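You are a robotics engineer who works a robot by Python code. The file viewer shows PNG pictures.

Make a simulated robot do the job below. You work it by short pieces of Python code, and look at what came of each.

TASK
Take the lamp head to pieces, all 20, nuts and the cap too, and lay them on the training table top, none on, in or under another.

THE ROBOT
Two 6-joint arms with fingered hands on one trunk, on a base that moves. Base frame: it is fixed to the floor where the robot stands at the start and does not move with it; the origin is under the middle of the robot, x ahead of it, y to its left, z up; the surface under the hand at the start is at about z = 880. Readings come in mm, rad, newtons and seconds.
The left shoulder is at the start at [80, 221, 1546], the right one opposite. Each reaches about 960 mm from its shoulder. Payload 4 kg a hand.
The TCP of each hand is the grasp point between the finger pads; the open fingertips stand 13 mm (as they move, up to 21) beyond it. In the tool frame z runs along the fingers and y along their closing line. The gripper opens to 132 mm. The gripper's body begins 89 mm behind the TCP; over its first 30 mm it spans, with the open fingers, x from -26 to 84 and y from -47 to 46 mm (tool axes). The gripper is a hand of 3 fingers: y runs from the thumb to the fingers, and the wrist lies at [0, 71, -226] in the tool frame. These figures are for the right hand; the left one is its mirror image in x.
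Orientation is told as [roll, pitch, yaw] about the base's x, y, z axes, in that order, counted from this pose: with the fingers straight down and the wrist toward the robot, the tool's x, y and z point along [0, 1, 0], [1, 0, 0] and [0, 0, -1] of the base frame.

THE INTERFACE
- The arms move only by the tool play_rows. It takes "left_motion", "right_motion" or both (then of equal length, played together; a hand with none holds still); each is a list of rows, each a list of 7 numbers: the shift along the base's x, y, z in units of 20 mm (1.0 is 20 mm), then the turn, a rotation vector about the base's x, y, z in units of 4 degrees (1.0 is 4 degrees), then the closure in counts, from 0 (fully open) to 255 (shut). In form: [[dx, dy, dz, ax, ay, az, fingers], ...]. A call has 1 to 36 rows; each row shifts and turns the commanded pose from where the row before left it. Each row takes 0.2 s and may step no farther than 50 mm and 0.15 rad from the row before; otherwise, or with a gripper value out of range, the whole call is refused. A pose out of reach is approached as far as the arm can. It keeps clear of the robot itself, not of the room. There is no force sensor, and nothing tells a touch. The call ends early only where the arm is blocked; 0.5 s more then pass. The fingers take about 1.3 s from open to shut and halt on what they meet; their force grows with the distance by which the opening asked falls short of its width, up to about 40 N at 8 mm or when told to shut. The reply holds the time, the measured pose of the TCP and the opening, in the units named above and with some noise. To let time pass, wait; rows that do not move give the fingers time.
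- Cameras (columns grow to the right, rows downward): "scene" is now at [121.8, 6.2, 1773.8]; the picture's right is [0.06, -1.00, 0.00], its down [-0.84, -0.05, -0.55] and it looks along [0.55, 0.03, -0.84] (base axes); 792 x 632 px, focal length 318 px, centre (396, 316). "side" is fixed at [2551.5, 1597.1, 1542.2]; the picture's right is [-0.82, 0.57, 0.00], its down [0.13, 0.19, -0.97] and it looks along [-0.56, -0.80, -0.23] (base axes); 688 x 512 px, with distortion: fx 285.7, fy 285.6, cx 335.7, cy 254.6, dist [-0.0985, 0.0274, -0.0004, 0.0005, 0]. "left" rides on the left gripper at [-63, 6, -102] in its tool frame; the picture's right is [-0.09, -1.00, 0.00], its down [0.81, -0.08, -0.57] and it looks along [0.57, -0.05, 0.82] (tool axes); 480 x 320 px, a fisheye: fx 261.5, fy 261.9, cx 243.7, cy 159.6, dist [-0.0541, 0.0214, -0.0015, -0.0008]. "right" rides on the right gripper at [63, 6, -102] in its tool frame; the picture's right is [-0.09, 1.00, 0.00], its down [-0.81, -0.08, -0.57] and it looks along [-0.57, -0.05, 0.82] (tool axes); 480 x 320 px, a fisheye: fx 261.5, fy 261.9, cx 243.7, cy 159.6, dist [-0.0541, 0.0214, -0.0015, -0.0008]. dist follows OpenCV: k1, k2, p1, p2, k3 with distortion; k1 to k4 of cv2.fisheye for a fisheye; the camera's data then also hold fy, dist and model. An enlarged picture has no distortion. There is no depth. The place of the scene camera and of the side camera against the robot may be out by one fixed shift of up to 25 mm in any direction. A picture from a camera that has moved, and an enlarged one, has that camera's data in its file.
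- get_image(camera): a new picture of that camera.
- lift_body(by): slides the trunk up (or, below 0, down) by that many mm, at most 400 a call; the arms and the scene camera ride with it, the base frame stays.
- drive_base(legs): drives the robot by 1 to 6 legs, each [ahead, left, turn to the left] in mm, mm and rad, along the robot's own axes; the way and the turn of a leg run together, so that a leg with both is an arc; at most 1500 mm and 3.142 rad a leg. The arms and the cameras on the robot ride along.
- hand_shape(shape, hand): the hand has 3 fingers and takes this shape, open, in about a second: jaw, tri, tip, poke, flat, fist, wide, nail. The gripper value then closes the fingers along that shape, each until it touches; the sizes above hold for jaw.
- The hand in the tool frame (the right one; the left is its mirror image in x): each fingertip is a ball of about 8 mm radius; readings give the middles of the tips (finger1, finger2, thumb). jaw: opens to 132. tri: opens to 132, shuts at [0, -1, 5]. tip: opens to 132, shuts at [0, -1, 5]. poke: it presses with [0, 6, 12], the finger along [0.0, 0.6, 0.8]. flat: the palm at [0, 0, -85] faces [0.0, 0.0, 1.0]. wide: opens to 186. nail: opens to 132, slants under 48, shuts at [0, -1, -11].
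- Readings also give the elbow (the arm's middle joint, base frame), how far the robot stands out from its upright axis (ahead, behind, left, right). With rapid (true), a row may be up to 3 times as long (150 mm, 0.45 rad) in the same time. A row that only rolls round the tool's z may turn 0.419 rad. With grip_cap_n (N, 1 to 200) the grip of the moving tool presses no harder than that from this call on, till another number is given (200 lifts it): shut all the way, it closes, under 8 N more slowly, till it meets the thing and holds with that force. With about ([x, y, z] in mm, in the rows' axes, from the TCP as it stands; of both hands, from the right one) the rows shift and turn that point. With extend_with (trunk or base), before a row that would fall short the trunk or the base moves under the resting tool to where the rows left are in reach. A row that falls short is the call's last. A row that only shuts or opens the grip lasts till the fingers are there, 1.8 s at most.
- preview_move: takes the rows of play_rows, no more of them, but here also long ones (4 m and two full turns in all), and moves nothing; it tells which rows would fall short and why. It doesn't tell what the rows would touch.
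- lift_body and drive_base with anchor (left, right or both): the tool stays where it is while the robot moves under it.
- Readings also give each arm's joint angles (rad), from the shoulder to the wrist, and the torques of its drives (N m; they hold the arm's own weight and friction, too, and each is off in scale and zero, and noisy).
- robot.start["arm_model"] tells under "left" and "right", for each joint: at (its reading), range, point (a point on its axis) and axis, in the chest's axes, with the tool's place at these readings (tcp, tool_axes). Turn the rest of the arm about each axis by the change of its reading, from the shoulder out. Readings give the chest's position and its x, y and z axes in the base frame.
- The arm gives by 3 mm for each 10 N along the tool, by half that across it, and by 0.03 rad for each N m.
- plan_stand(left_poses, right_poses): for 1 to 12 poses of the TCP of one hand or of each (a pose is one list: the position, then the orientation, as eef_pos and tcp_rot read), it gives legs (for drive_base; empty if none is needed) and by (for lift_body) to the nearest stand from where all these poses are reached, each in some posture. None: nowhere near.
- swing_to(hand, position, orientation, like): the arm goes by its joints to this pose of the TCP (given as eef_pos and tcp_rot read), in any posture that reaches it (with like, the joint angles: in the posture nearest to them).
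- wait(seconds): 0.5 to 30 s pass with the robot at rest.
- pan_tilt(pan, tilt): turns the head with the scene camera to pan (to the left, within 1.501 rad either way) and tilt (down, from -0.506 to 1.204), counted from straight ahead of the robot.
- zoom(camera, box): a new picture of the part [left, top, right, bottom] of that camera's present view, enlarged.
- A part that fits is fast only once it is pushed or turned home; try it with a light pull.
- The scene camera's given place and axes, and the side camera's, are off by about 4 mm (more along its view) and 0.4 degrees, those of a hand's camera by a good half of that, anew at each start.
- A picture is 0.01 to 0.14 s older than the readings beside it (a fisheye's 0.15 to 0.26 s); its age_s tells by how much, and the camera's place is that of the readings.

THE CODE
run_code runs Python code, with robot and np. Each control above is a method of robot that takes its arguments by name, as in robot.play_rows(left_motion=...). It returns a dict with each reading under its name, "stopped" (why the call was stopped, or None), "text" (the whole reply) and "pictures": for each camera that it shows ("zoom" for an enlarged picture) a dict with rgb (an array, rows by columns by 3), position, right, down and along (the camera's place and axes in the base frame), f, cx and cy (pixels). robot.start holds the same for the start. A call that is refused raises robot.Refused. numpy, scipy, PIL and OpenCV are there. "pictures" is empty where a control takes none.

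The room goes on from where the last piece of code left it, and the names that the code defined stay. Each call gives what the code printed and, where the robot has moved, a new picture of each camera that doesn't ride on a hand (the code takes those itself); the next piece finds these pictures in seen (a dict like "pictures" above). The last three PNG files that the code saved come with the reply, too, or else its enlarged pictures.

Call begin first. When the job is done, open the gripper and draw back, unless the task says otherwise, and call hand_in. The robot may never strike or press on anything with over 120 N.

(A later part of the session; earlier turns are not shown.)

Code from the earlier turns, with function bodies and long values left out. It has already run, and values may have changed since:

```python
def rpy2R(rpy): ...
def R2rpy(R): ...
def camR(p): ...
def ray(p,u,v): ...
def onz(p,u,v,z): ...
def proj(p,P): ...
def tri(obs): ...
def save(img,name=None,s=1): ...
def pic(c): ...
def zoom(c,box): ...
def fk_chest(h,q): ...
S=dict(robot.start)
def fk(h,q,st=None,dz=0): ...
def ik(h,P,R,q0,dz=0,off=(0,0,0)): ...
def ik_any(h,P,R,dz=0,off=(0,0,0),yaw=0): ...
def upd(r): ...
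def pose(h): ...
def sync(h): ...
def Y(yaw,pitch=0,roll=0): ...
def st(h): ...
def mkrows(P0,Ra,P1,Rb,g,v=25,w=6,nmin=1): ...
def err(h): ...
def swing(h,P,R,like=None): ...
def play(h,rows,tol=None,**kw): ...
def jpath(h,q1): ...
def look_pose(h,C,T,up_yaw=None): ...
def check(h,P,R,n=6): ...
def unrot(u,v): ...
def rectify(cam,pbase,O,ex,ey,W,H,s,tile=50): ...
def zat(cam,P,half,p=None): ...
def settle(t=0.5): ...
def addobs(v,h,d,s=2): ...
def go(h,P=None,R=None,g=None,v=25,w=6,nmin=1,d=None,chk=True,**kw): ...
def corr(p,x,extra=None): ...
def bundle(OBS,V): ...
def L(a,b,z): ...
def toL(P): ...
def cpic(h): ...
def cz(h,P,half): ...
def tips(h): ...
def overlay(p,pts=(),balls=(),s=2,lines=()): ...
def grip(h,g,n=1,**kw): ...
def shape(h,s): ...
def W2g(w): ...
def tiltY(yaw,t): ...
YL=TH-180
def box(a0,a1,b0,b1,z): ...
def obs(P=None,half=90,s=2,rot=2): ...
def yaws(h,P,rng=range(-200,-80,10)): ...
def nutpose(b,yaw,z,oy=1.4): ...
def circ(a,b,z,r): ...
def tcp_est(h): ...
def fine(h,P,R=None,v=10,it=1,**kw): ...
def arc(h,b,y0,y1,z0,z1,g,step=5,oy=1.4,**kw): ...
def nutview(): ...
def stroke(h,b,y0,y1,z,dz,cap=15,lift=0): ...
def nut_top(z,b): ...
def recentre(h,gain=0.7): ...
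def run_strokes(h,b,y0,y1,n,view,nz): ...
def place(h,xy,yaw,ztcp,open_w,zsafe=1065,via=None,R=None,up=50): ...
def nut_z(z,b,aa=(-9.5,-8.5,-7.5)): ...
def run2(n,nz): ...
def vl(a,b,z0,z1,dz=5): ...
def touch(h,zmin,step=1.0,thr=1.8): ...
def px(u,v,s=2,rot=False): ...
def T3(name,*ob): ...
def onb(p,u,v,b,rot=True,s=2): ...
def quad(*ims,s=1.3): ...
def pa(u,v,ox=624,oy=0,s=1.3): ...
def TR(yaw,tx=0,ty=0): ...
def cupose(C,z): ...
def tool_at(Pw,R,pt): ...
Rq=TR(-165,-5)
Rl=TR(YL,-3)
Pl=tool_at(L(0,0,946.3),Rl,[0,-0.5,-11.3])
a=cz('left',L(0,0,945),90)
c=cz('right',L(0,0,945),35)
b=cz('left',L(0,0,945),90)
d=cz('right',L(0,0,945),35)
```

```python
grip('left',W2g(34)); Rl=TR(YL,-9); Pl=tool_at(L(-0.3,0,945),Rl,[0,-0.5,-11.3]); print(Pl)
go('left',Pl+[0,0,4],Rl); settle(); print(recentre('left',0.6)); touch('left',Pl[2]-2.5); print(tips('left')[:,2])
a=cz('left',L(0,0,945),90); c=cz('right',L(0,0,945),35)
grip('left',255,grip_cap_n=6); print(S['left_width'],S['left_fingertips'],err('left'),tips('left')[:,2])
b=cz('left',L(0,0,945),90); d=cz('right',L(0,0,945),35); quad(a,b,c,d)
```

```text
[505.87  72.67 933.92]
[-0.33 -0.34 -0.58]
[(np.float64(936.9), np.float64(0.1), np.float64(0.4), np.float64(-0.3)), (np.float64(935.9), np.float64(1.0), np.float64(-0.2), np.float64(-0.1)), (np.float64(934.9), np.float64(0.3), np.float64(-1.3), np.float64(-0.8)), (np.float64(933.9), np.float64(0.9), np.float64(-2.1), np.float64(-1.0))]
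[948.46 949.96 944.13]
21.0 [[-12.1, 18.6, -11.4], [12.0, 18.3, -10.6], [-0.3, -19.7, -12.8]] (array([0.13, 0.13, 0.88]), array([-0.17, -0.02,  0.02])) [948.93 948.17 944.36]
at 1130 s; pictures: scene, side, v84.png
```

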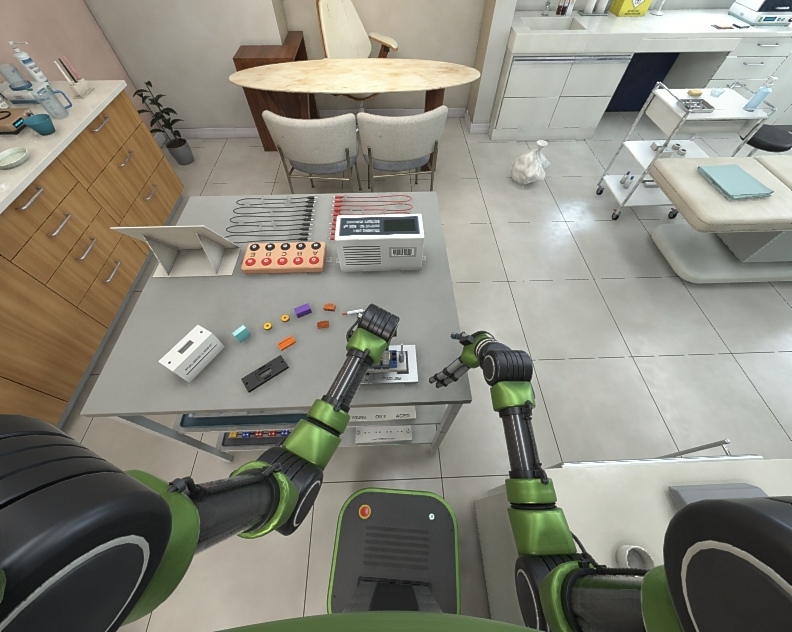

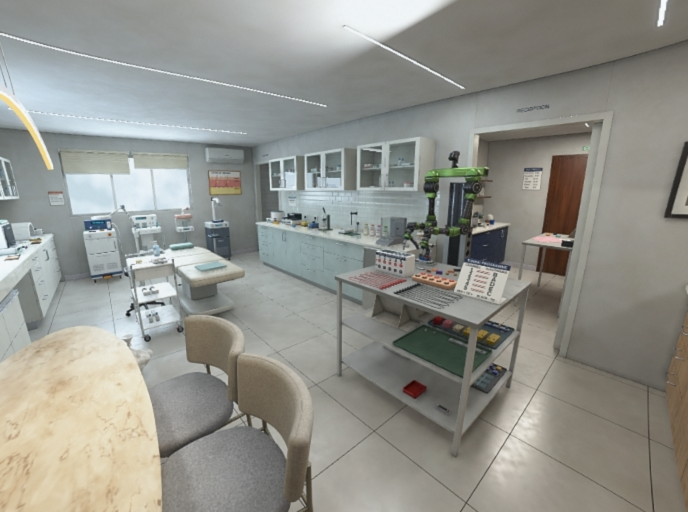

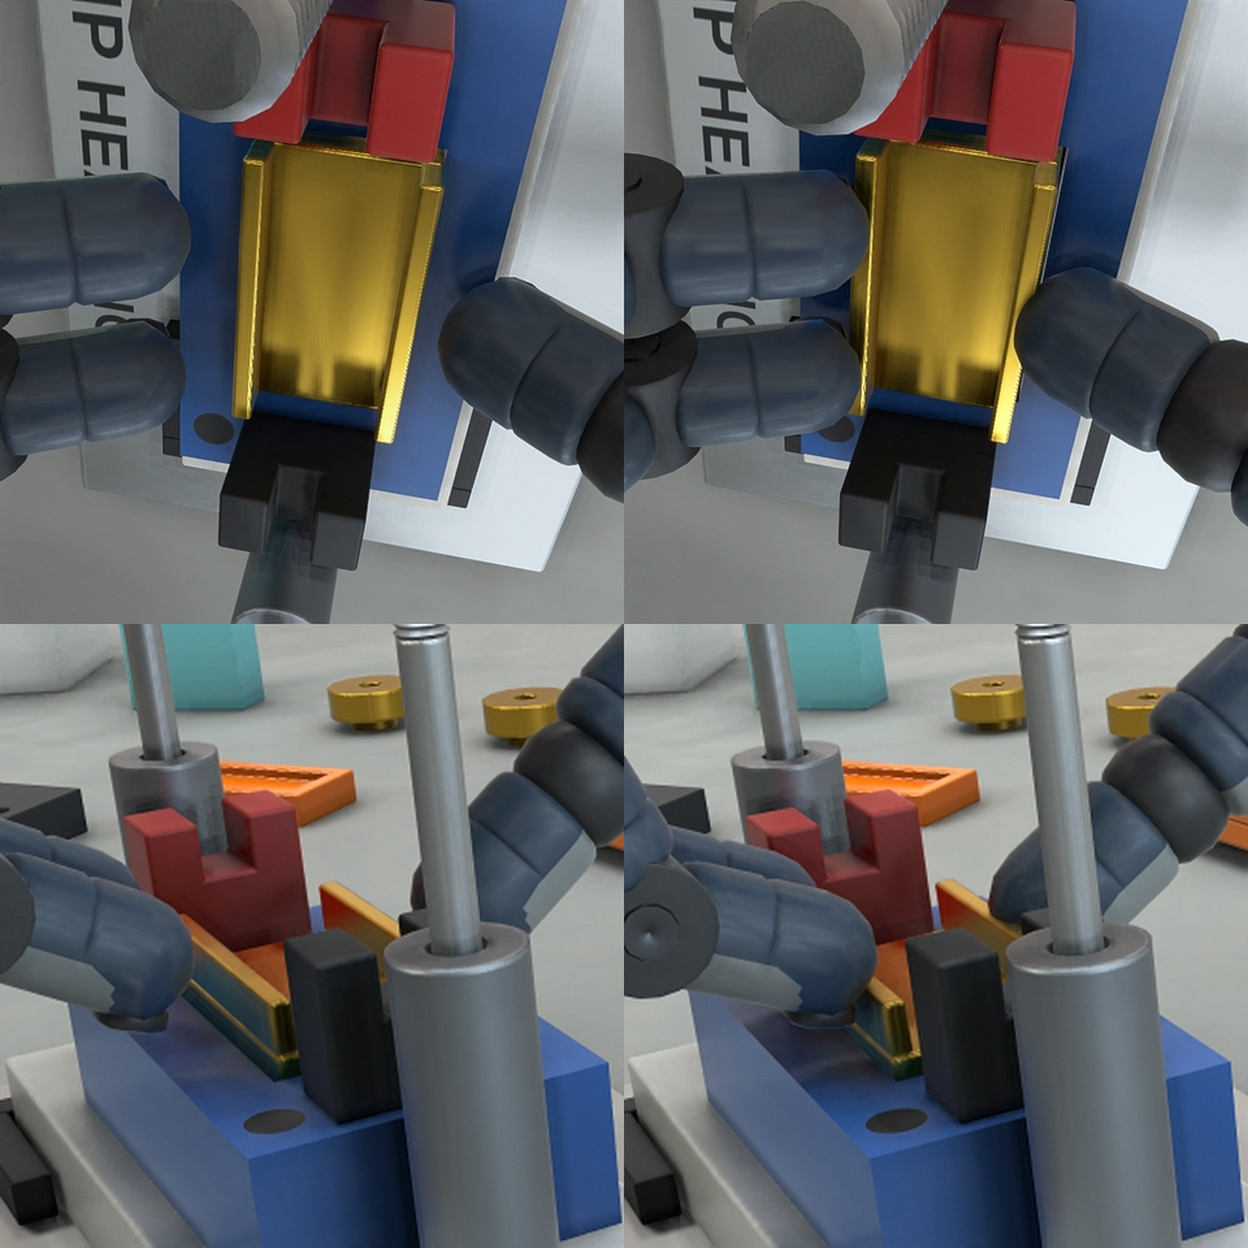

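```python
grip('left',W2g(31)); Rl=TR(YL,-3.5); Pl=tool_at(L(-0.8,0,945),Rl,[0,-0.5,-11.3]); print(Pl)
go('left',Pl+[0,0,4],Rl); settle(); print(recentre('left',0.6)); touch('left',Pl[2]-2.5); print(tips('left')[:,2])
grip('left',255,grip_cap_n=6); print(S['left_width'],S['left_fingertips'],err('left'),tips('left')[:,2])
a=cz('left',L(0,0,945),90); c=cz('right',L(0,0,945),35)
go('left',d=[0,0,6],v=1.5); settle(); print(S['left_width'],S['left_fingertips'],err('left'))
b=cz('left',L(0,0,945),90); d=cz('right',L(0,0,945),35); quad(a,b,c,d)
```

```text
[506.44  72.73 933.75]
[ 0.3   1.22 -0.12]
[(np.float64(936.8), np.float64(-1.1), np.float64(0.8), np.float64(-0.2)), (np.float64(935.8), np.float64(-0.1), np.float64(-0.8), np.float64(-0.0)), (np.float64(934.8), np.float64(-0.2), np.float64(0.4), np.float64(0.4)), (np.float64(933.8), np.float64(-0.8), np.float64(-0.5), np.float64(0.1)), (np.float64(932.8), np.float64(-0.1), np.float64(-0.1), np.float64(-0.4)), (np.float64(931.8), np.float64(0.9), np.float64(-1.1), np.float64(-0.5))]
[944.95 943.56 942.72]
22.3 [[-12.1, 19.0, -11.6], [11.8, 18.9, -11.4], [-0.1, -19.3, -13.8]] (array([ 0.06, -0.53,  0.85]), array([ 0.04,  0.17, -0.01])) [945.4  945.17 945.14]
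20.8 [[-11.8, 17.2, -11.3], [12.1, 18.0, -10.9], [-0.2, -18.3, -13.0]] (array([ 0.86,  0.07, -0.05]), array([ 0.1 ,  0.12, -0.19]))
at 1140 s; pictures: scene, side, v85.png
```

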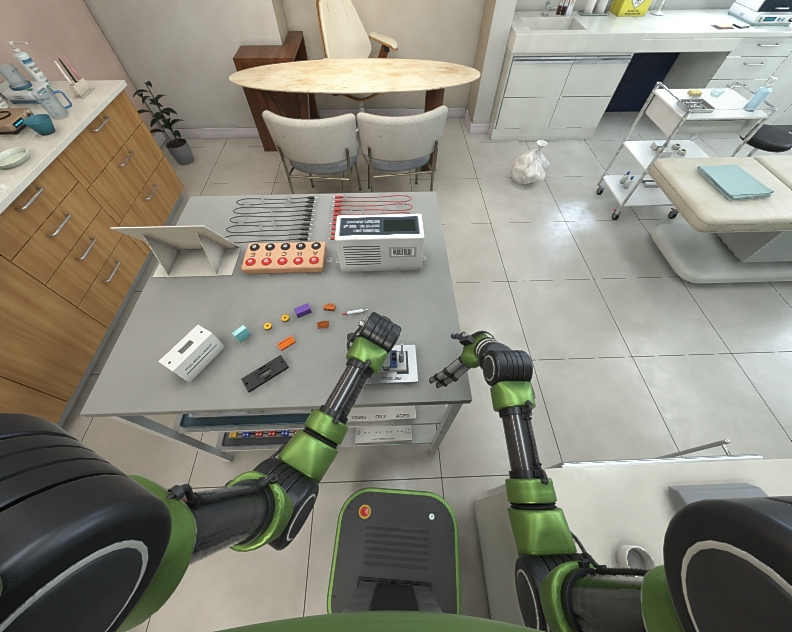

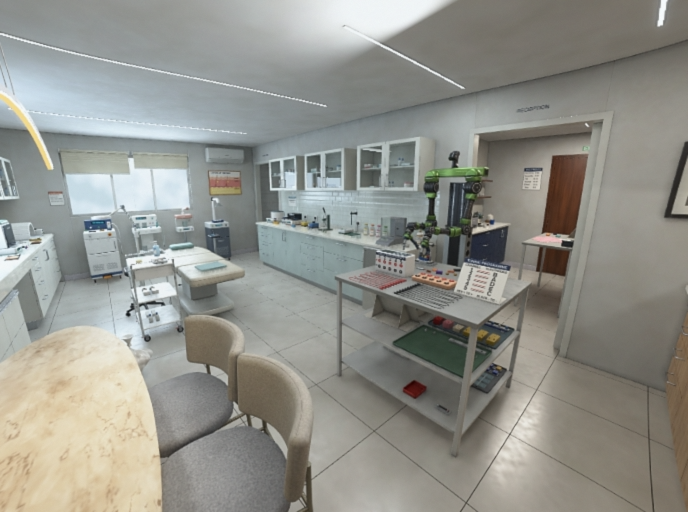

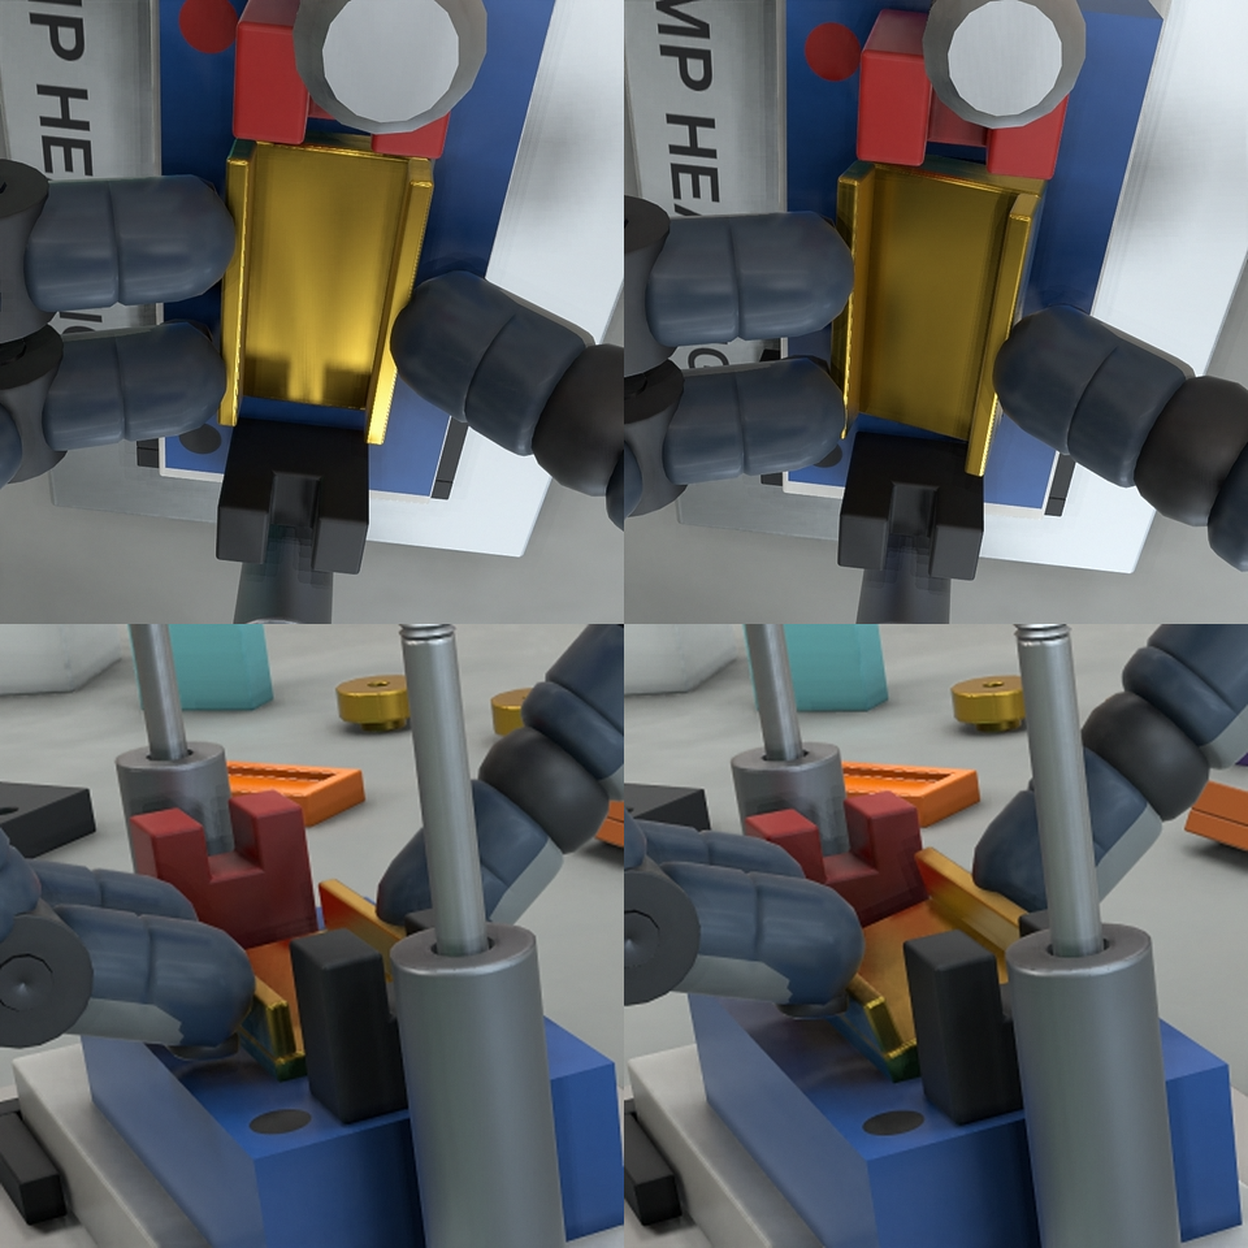

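```python
go('left',d=[0.6,0,-5],v=1.5); grip('left',W2g(34)); settle(); a=cz('left',L(0,0,945),90); c=cz('right',L(0,0,945),35)
go('left',d=[0,0,40],v=8); go('left',L(0,0,1030),Y(YL)); shape('left','jaw'); grip('left',W2g(64)); print(fine('left',L(0,0,965),Y(YL),it=2)); settle()
b=cz('left',L(0,0,935),110); save(overlay(b,lines=[box(-23.2,23.2,-42,42,934.5)],balls=tips('left'))); quad(a,c)
```

```text
[ 0.63  0.96 -1.16]
at 1152 s; pictures: scene, side, v86.png, v87.png
```

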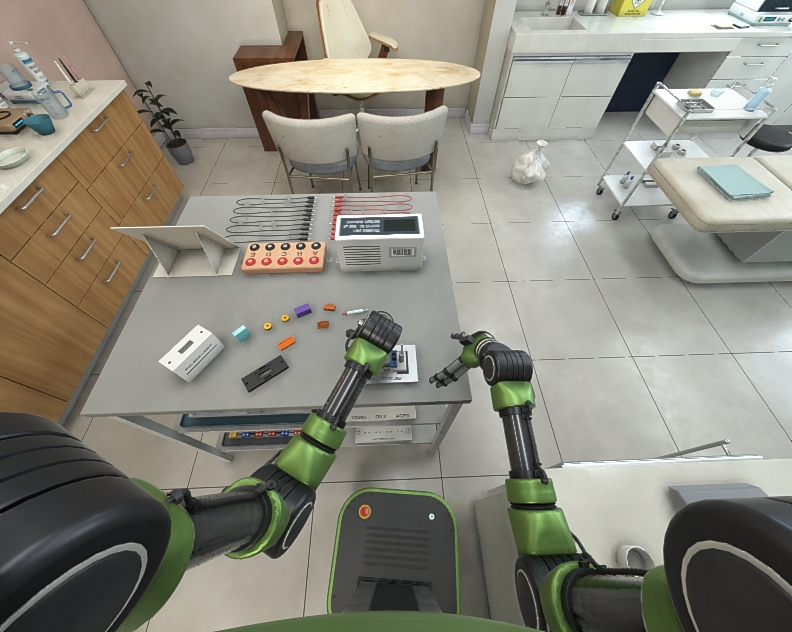

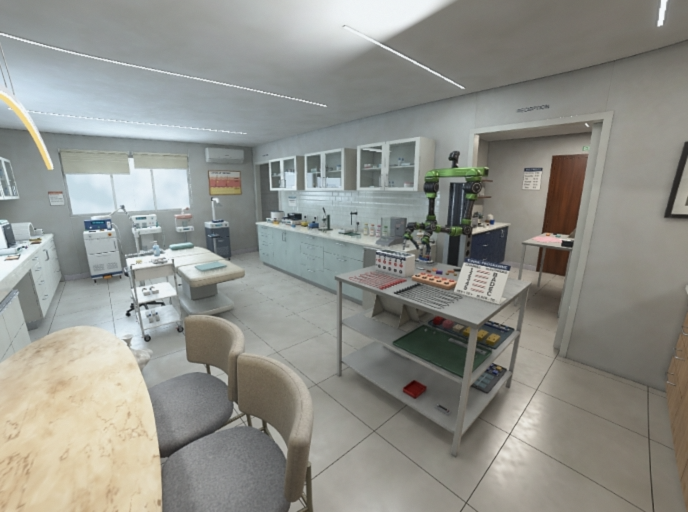

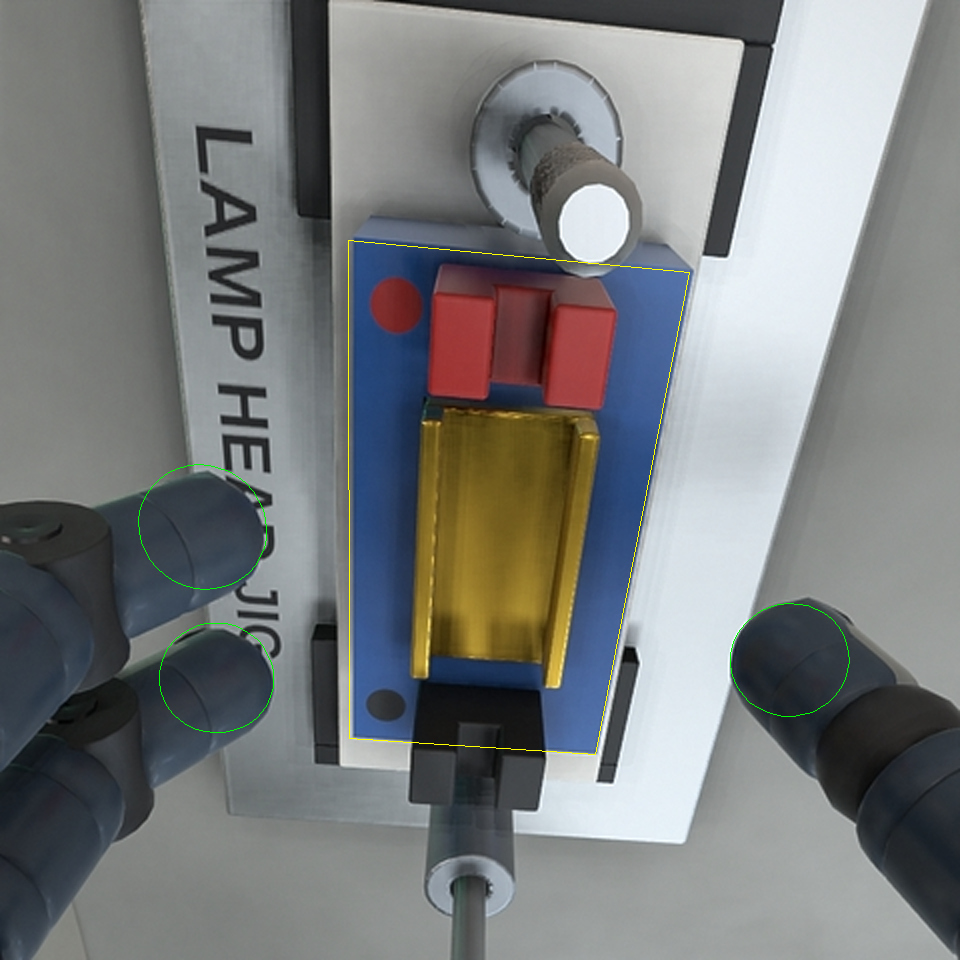

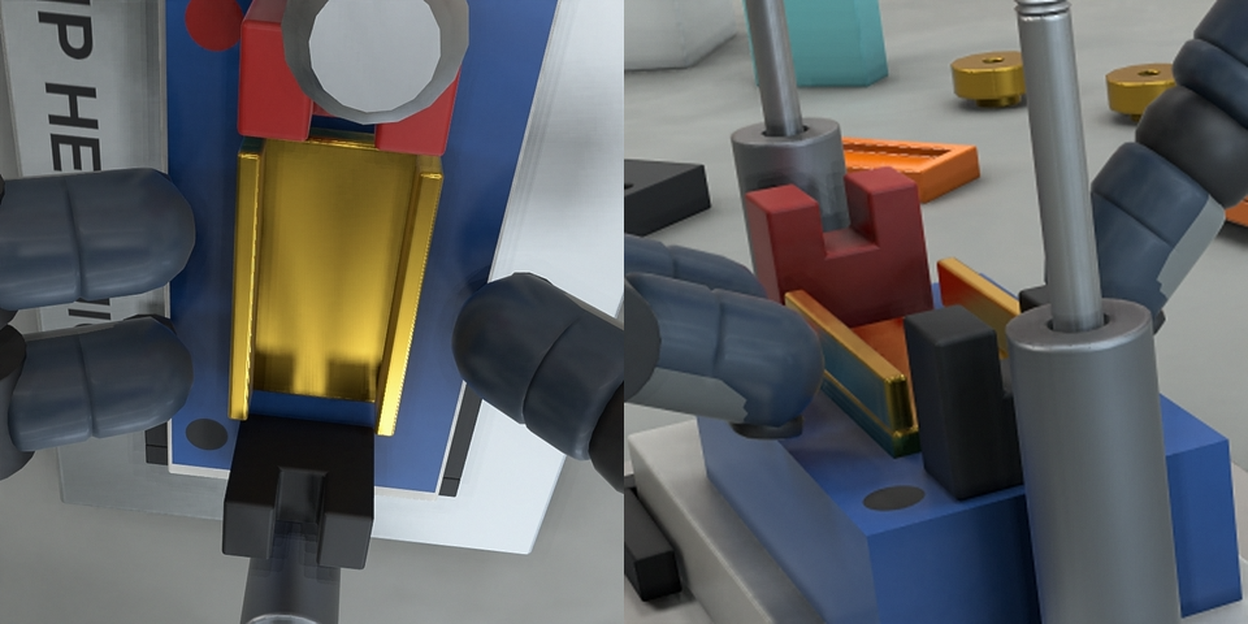

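```python
go('left',L(0.3,0,932),v=6); settle(); print(recentre('left',0.5))
grip('left',255,grip_cap_n=18); print(S['left_width'],S['left_fingertips'],err('left')); settle()
T0=np.array(S['left_joint torques']); ims=[cz('right',L(0,0,925),55)]
for dz in (3,4,8):
    go('left',d=[0,0,dz],v=1.2); settle(); dT=np.array(S['left_joint torques'])-T0; print(err('left')[0],S['left_width'],dT); ims.append(cz('right',L(0,0,925),55))
    if dT[1]>3.0: break
quad(*ims)
```

```text
[-0.96 -1.37 -0.21]
41.0 [[-12.0, 29.9, 5.0], [12.1, 29.6, 5.1], [0.3, -28.1, 3.8]] (array([ 0.19, -0.35,  0.8 ]), array([-0.03, -0.23, -0.07]))
[ 0.39 -1.55 -1.1 ] 40.9 [-0.08  0.22 -0.13  0.53 -0.02 -0.1   0.  ]
[ 0.19 -0.85  1.6 ] 40.9 [-0.03  0.01  0.16  0.75  0.04  0.03  0.02]
[ 1.19 -1.85 -1.  ] 40.9 [-0.06  0.71  0.04  0.5   0.05  0.    0.04]
at 1163 s; pictures: scene, side, v88.png
```

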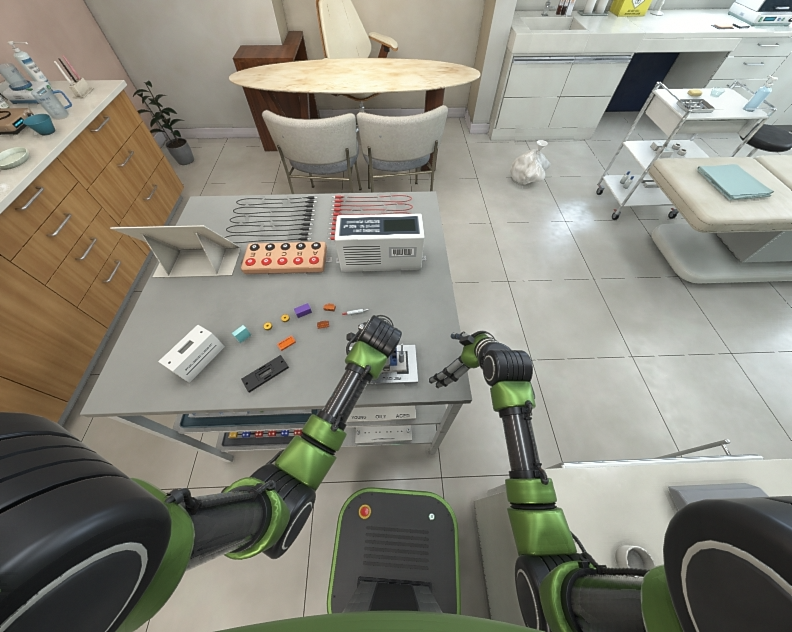

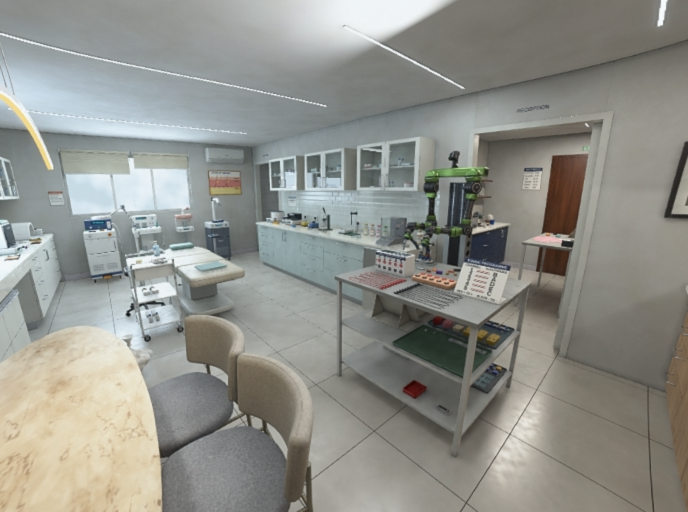

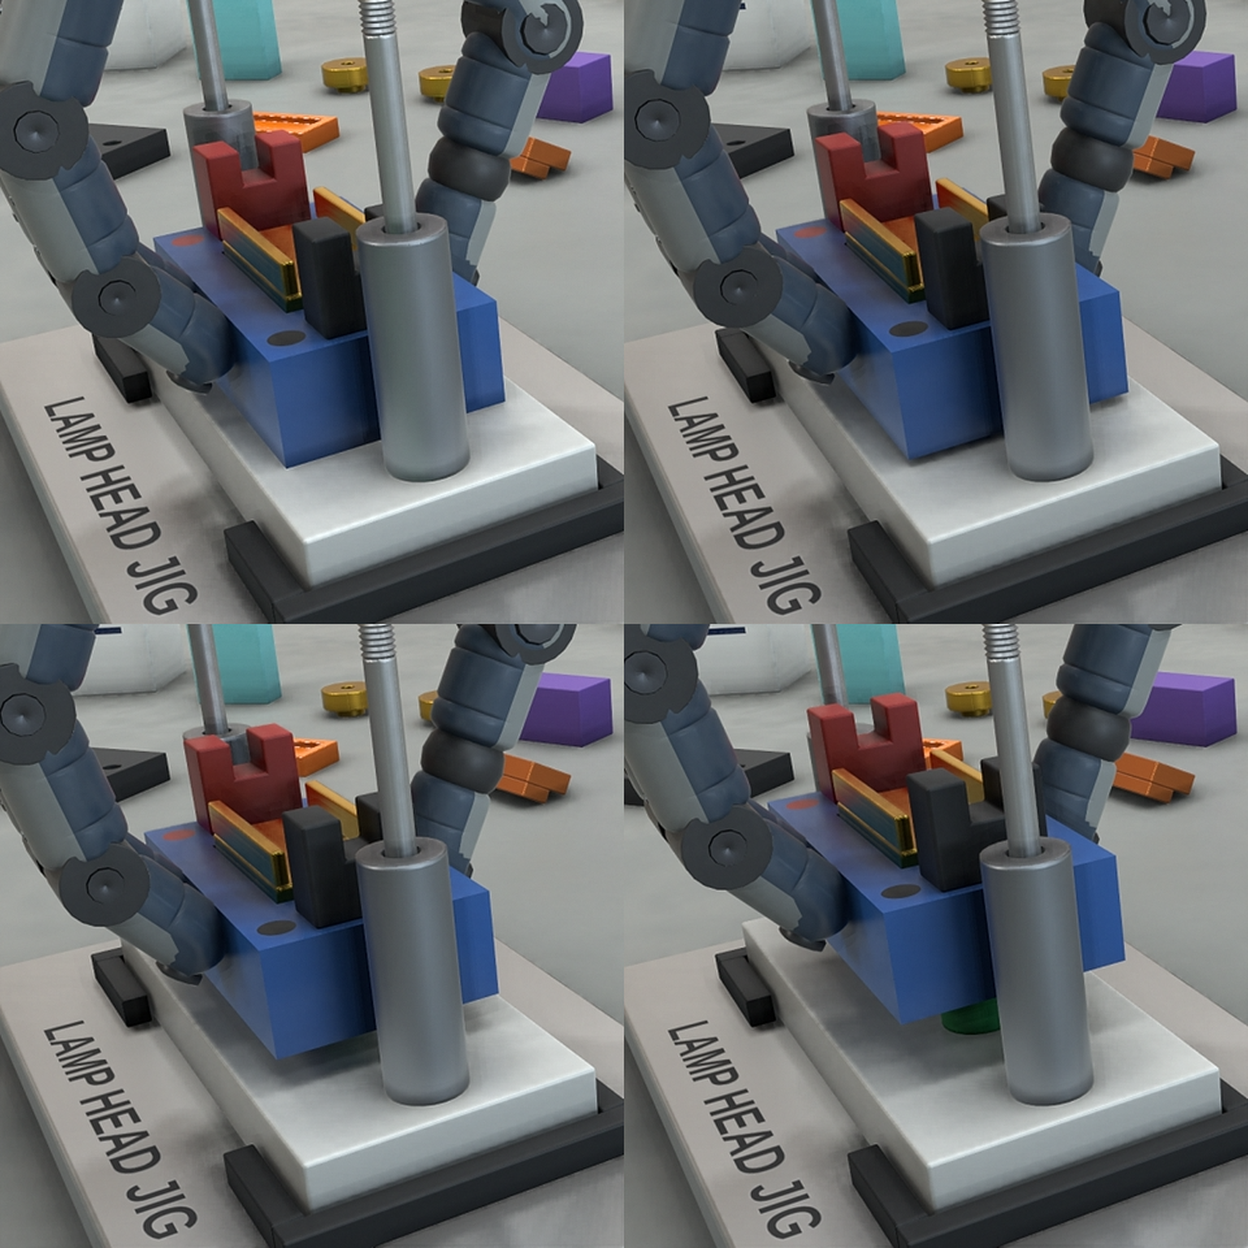

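```python
go('left',d=[0,0,30],v=3); a=cz('right',L(0,0,935),55); go('left',d=[0,0,65],v=6); b=cz('right',L(0,0,980),90); quad(a,b); print(S['left_width'])
go('left',[475,250,1040],Y(-157),v=14,w=3); go('left',[465,270,930],Y(-152),v=12,w=3); fine('left',[465,270,908],v=6); touch('left',899.5)
grip('left',W2g(64)); settle(); go('left',d=[0,0,50],v=8); settle(); A=cz('left',[465,270,905],90); save(A,s=2)
```

```text
41.1
[(np.float64(907.0), np.float64(1.5), np.float64(0.0), np.float64(-0.2)), (np.float64(906.0), np.float64(0.1), np.float64(0.5), np.float64(-0.3)), (np.float64(905.0), np.float64(-0.4), np.float64(0.1), np.float64(-0.2)), (np.float64(904.0), np.float64(0.6), np.float64(-0.3), np.float64(0.2)), (np.float64(903.0), np.float64(0.5), np.float64(-0.1), np.float64(-0.0)), (np.float64(902.0), np.float64(-0.6), np.float64(0.1), np.float64(-0.2)), (np.float64(901.0), np.float64(0.4), np.float64(-0.1), np.float64(0.3)), (np.float64(900.0), np.float64(1.4), np.float64(-0.3), np.float64(-0.8))]
at 1183 s; pictures: scene, side, v89.png, v90.png
```

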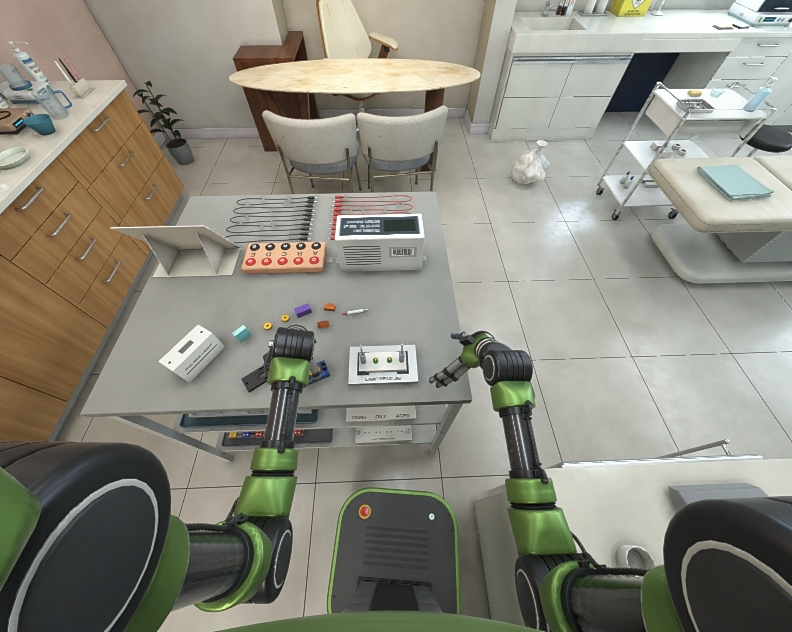

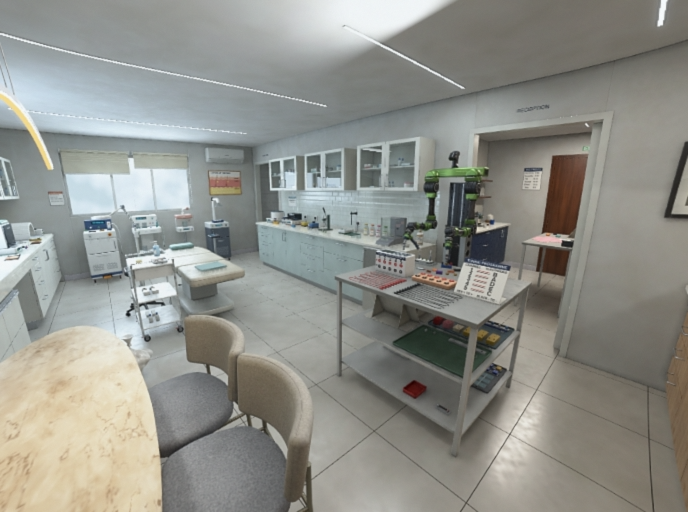

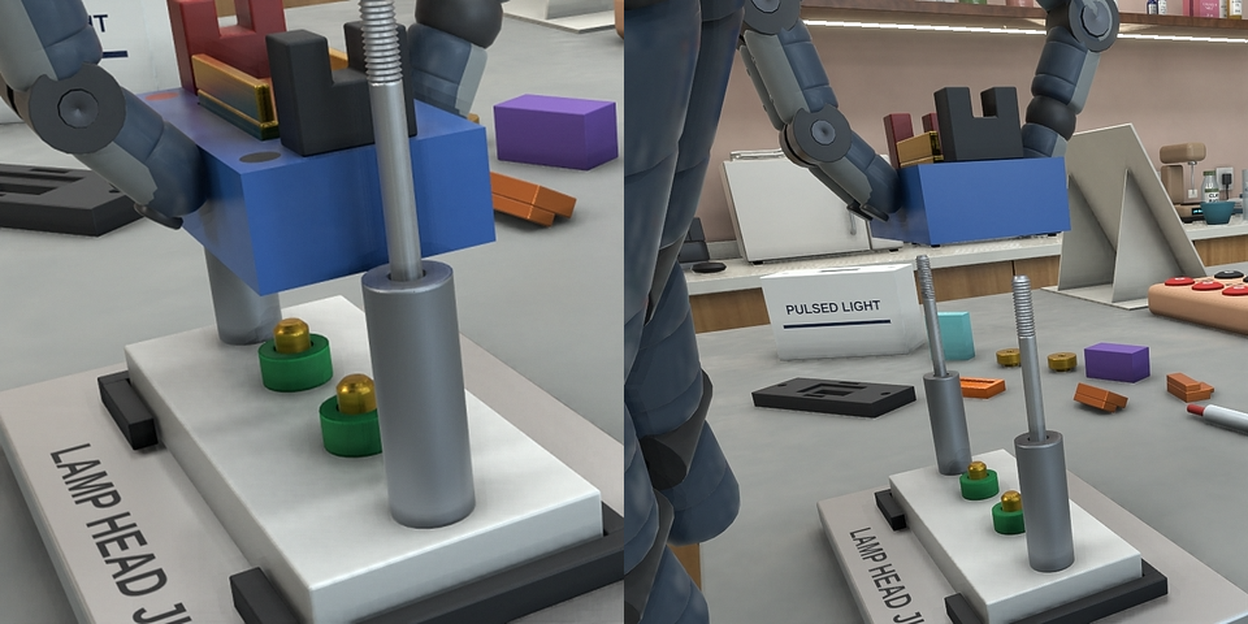

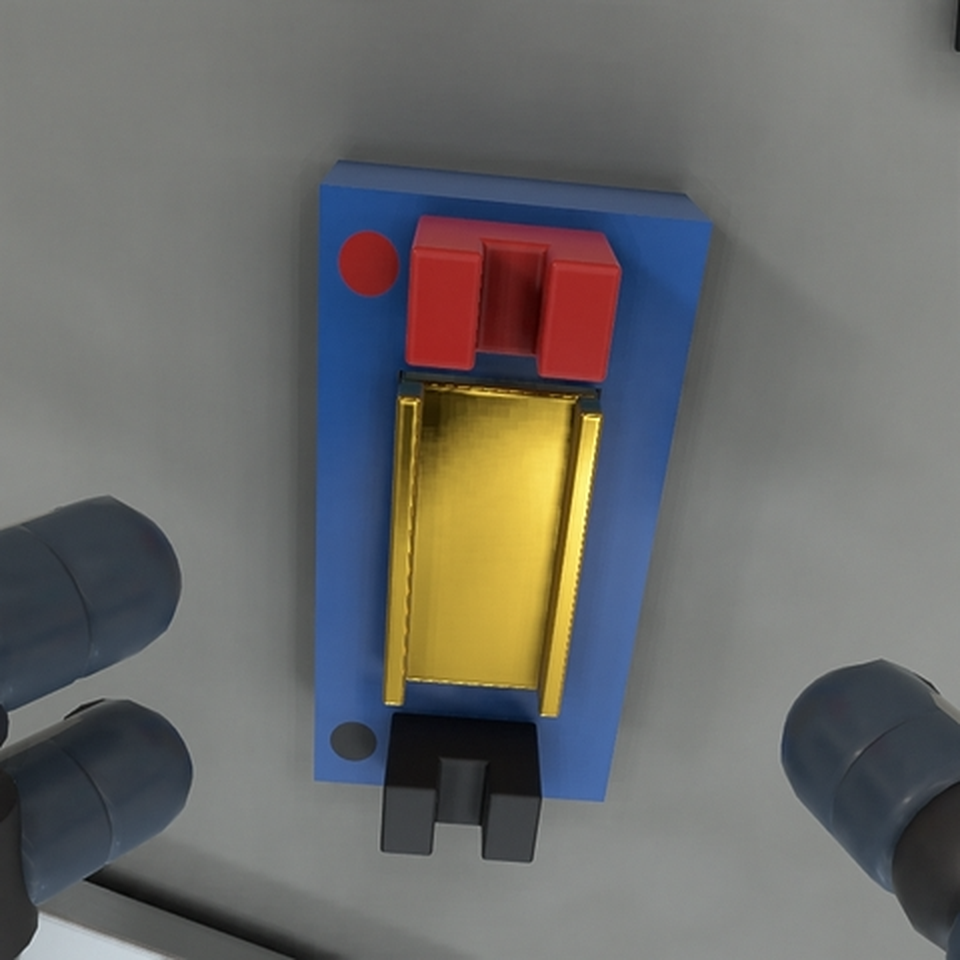

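```python
bc=np.array([onz(A,*px(*q),904) for q in [(320,184),(712,222),(314,780),(605,802)]]); BC=bc.mean(0); ax=bc[2]+bc[3]-bc[0]-bc[1]; BY=np.degrees(np.arctan2(ax[1],ax[0]))-90; print(BC,BY,np.linalg.norm(ax)/2,np.linalg.norm(bc[1]-bc[0]))
rc=np.array([onz(A,*px(*q),914.1) for q in [(398,398),(603,415),(384,705),(557,717)]]); RC=rc.mean(0); print(RC)
go('left',d=[0,0,8]); shape('left','nail'); grip('left',W2g(32)); Rl=TR(BY,-3); Pl=tool_at([RC[0],RC[1],914.5],Rl,[0,-0.5,-11.3])
print(fine('left',Pl+[0,0,18],Rl,it=2)); go('left',Pl+[0,0,4],v=4); settle(); print(recentre('left',0.6)); touch('left',Pl[2]-3); print(tips('left')[:,2])
a=cz('left',RC,90)
grip('left',255,grip_cap_n=8); print(S['left_width'],S['left_fingertips'],err('left'),tips('left')[:,2])
b=cz('left',RC,90); c=cz('right',RC,27)
go('left',d=[0,0,7],v=1.5); settle(); print(S['left_width'],S['left_fingertips'],err('left'))
d=cz('left',RC,90); e=cz('right',RC,27); quad(b,d,c,e)
```

```text
[465.19 269.02 904.  ] -151.55551374968834 84.00810096085641 45.96898521601225
[465.05 269.14 914.1 ]
[-0.6  -0.33 -0.07]
[-0.2  -0.38  0.83]
[(np.float64(906.2), np.float64(0.3), np.float64(0.1), np.float64(-0.3)), (np.float64(905.2), np.float64(-0.8), np.float64(0.6), np.float64(-0.3)), (np.float64(904.2), np.float64(-0.6), np.float64(-0.2), np.float64(-0.4)), (np.float64(903.2), np.float64(-0.4), np.float64(0.2), np.float64(0.1)), (np.float64(902.2), np.float64(-1.7), np.float64(0.3), np.float64(0.3)), (np.float64(901.2), np.float64(0.2), np.float64(0.3), np.float64(0.3)), (np.float64(900.2), np.float64(0.2), np.float64(-0.3), np.float64(-0.5))]
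[912.7  912.54 910.98]
26.4 [[-12.1, 20.4, -11.8], [11.5, 20.0, -10.9], [0.4, -21.8, -12.3]] (array([1.31, 0.88, 0.06]), array([ 0.01, -0.02, -0.16])) [913.14 912.22 911.45]
18.9 [[-12.0, 15.1, -11.6], [11.7, 16.2, -11.1], [-0.1, -17.3, -13.2]] (array([ 1.01,  0.58, -0.14]), array([ 0.01, -0.02, -0.16]))
at 1205 s; pictures: scene, side, v91.png
```

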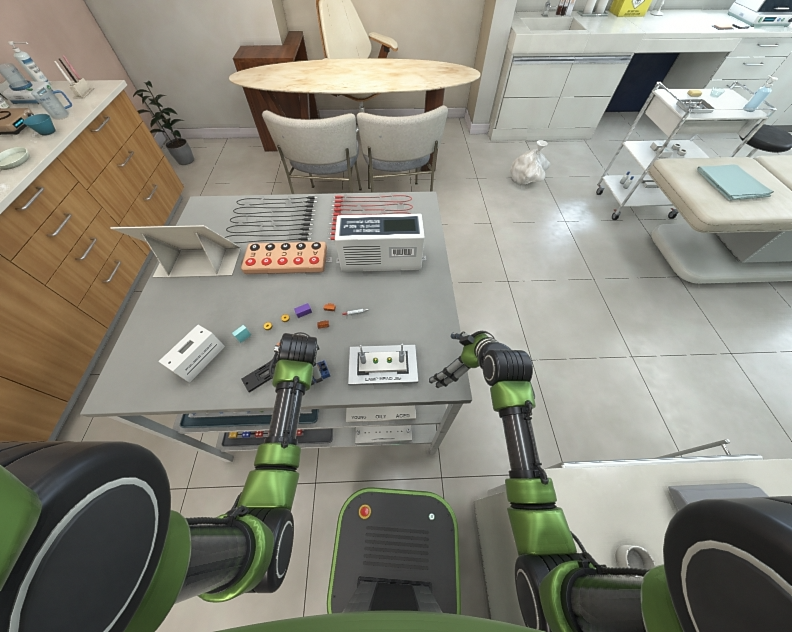

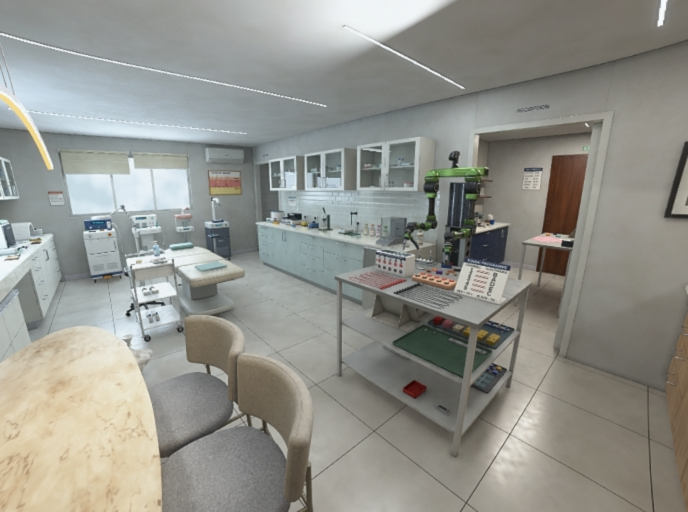

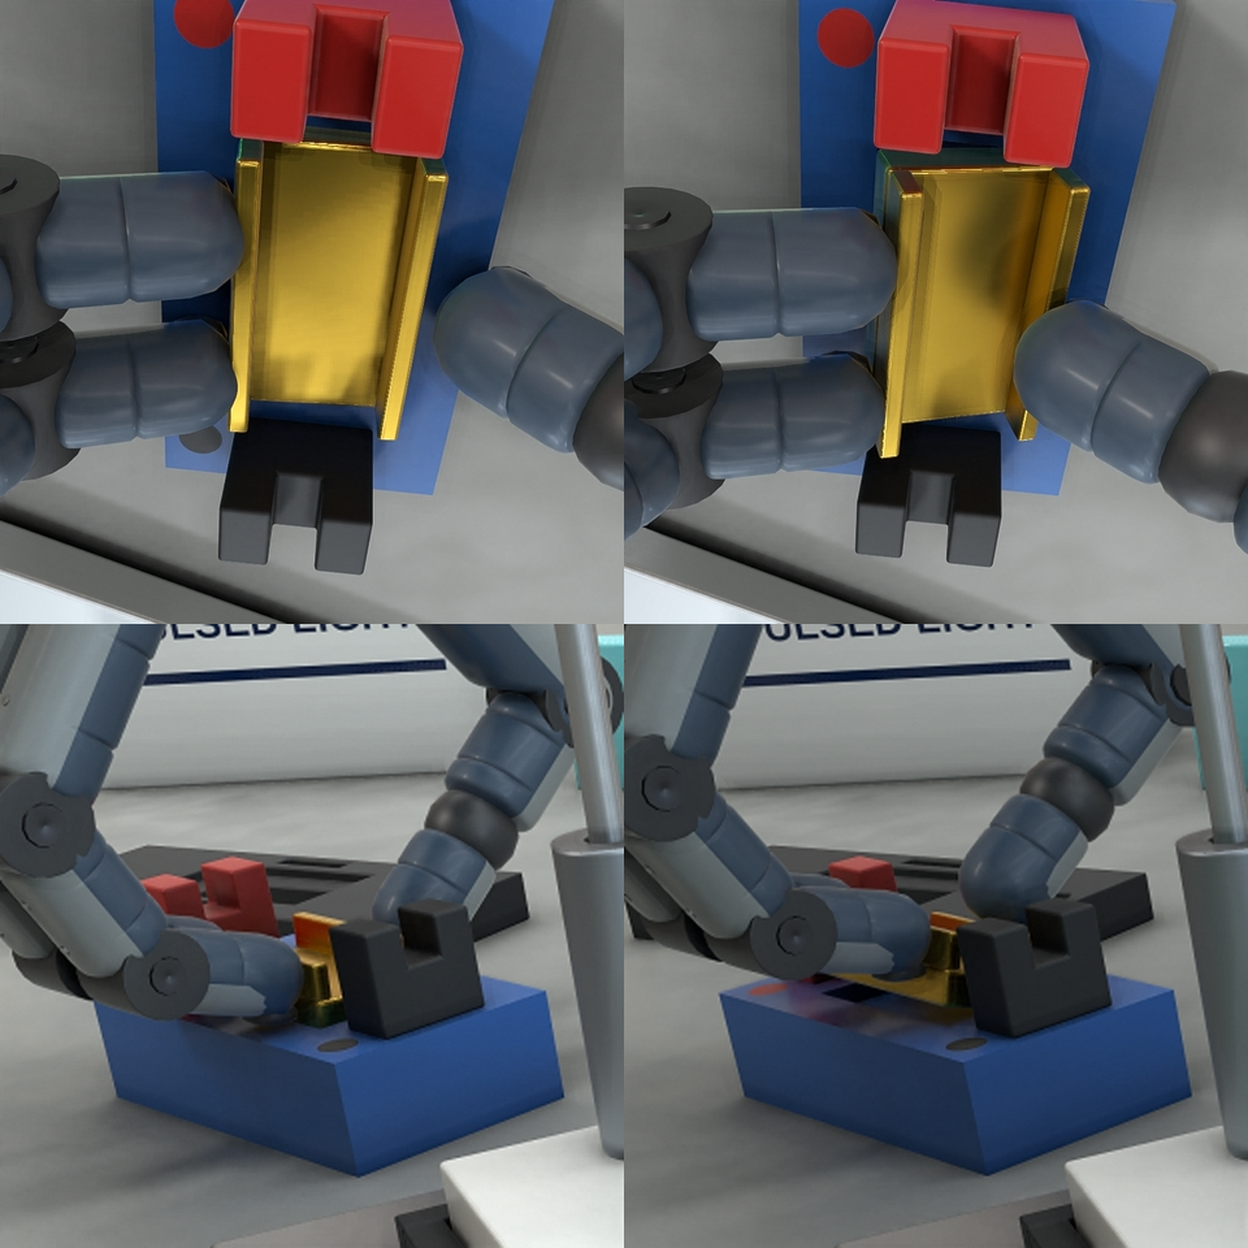

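```python
go('left',d=[0,0,-4.5],v=1.2); grip('left',W2g(28)); settle(); a=cz('left',RC,90); c=cz('right',RC,27); st('left'); print(tips('left')[:,2]); quad(a,c)
```

```text
left pos [463.6 268.3 903.5] rpy [   0.     -2.92 -151.72] w 28.2 q [ 0.06 -0.13  0.    1.71 -0.3  -1.   -2.62] t 1207.9
[916.12 915.68 914.14]
at 1208 s; pictures: scene, side, v92.png
```

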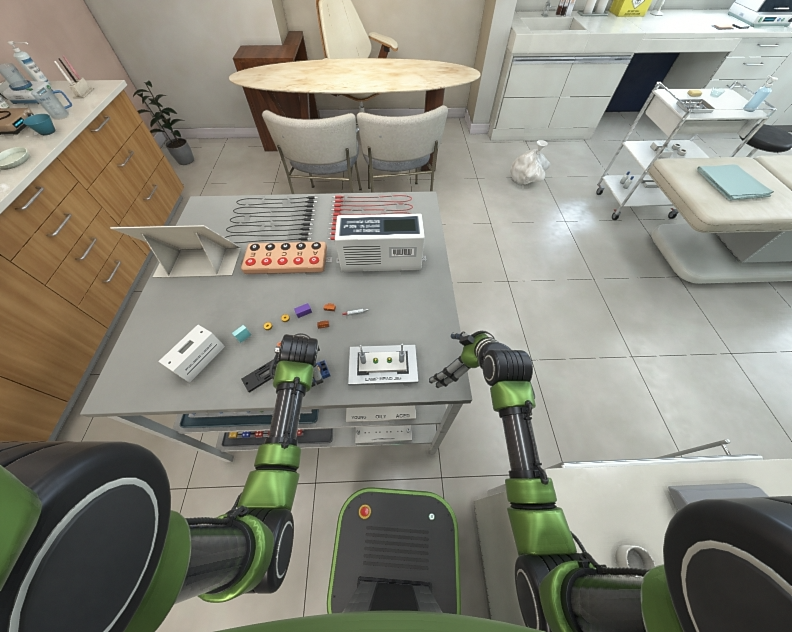

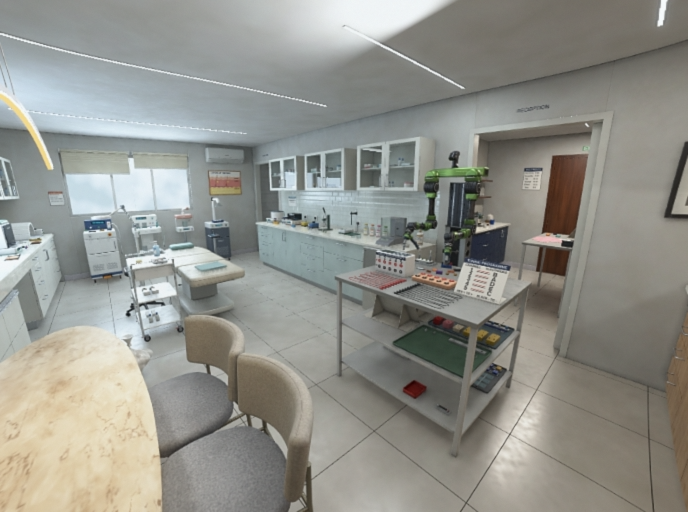

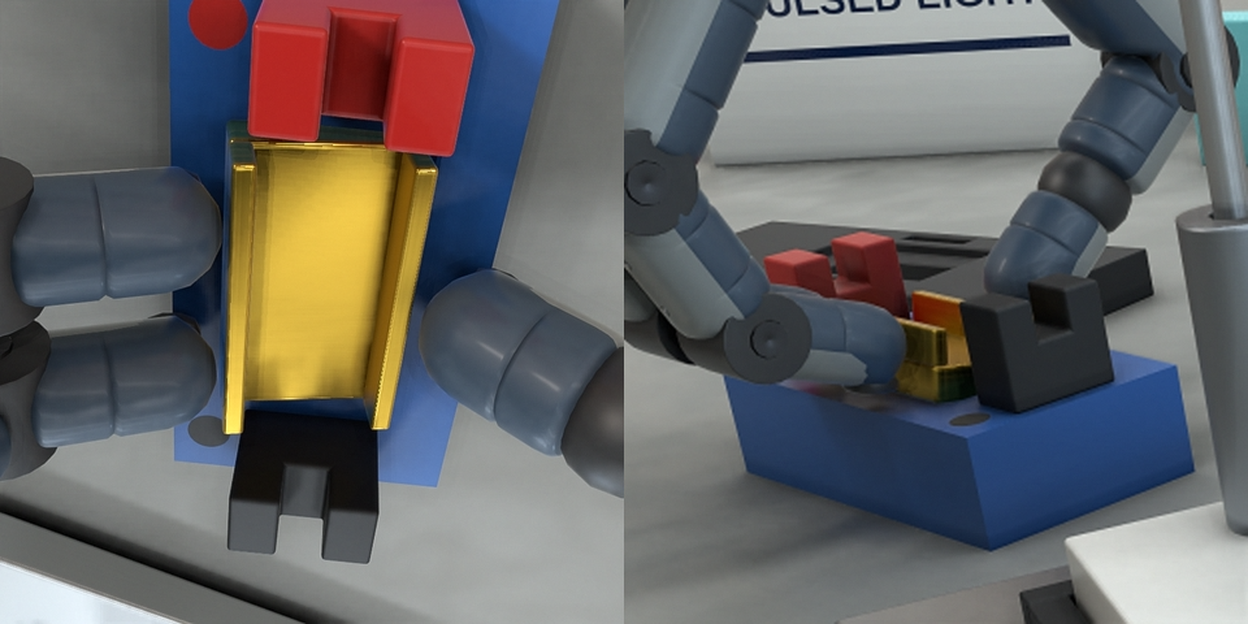

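```python
go('left',d=[0,0,-1.0]); grip('left',255,grip_cap_n=8); settle(); print(S['left_width'],S['left_fingertips'],err('left'),tips('left')[:,2])
a=cz('left',RC,90); c=cz('right',RC,27)
if S['left_width']<24.5:
    go('left',d=[0,0,6],v=1.5); settle(); print(S['left_width'],S['left_fingertips'],err('left'))
b=cz('left',RC,90); d=cz('right',RC,27); quad(a,b,c,d)
```

```text
21.5 [[-11.6, 19.2, -10.9], [12.2, 19.0, -10.8], [-0.1, -18.9, -11.8]] (array([-0.19,  0.98, -0.94]), array([ 0.04, -0.07, -0.16])) [912.66 912.55 911.62]
21.5 [[-11.6, 19.2, -10.9], [12.2, 19.0, -10.8], [-0.1, -18.9, -11.8]] (array([ 1.21, -0.12, -1.74]), array([ 0.04, -0.07, -0.16]))
at 1212 s; pictures: scene, side, v93.png
```

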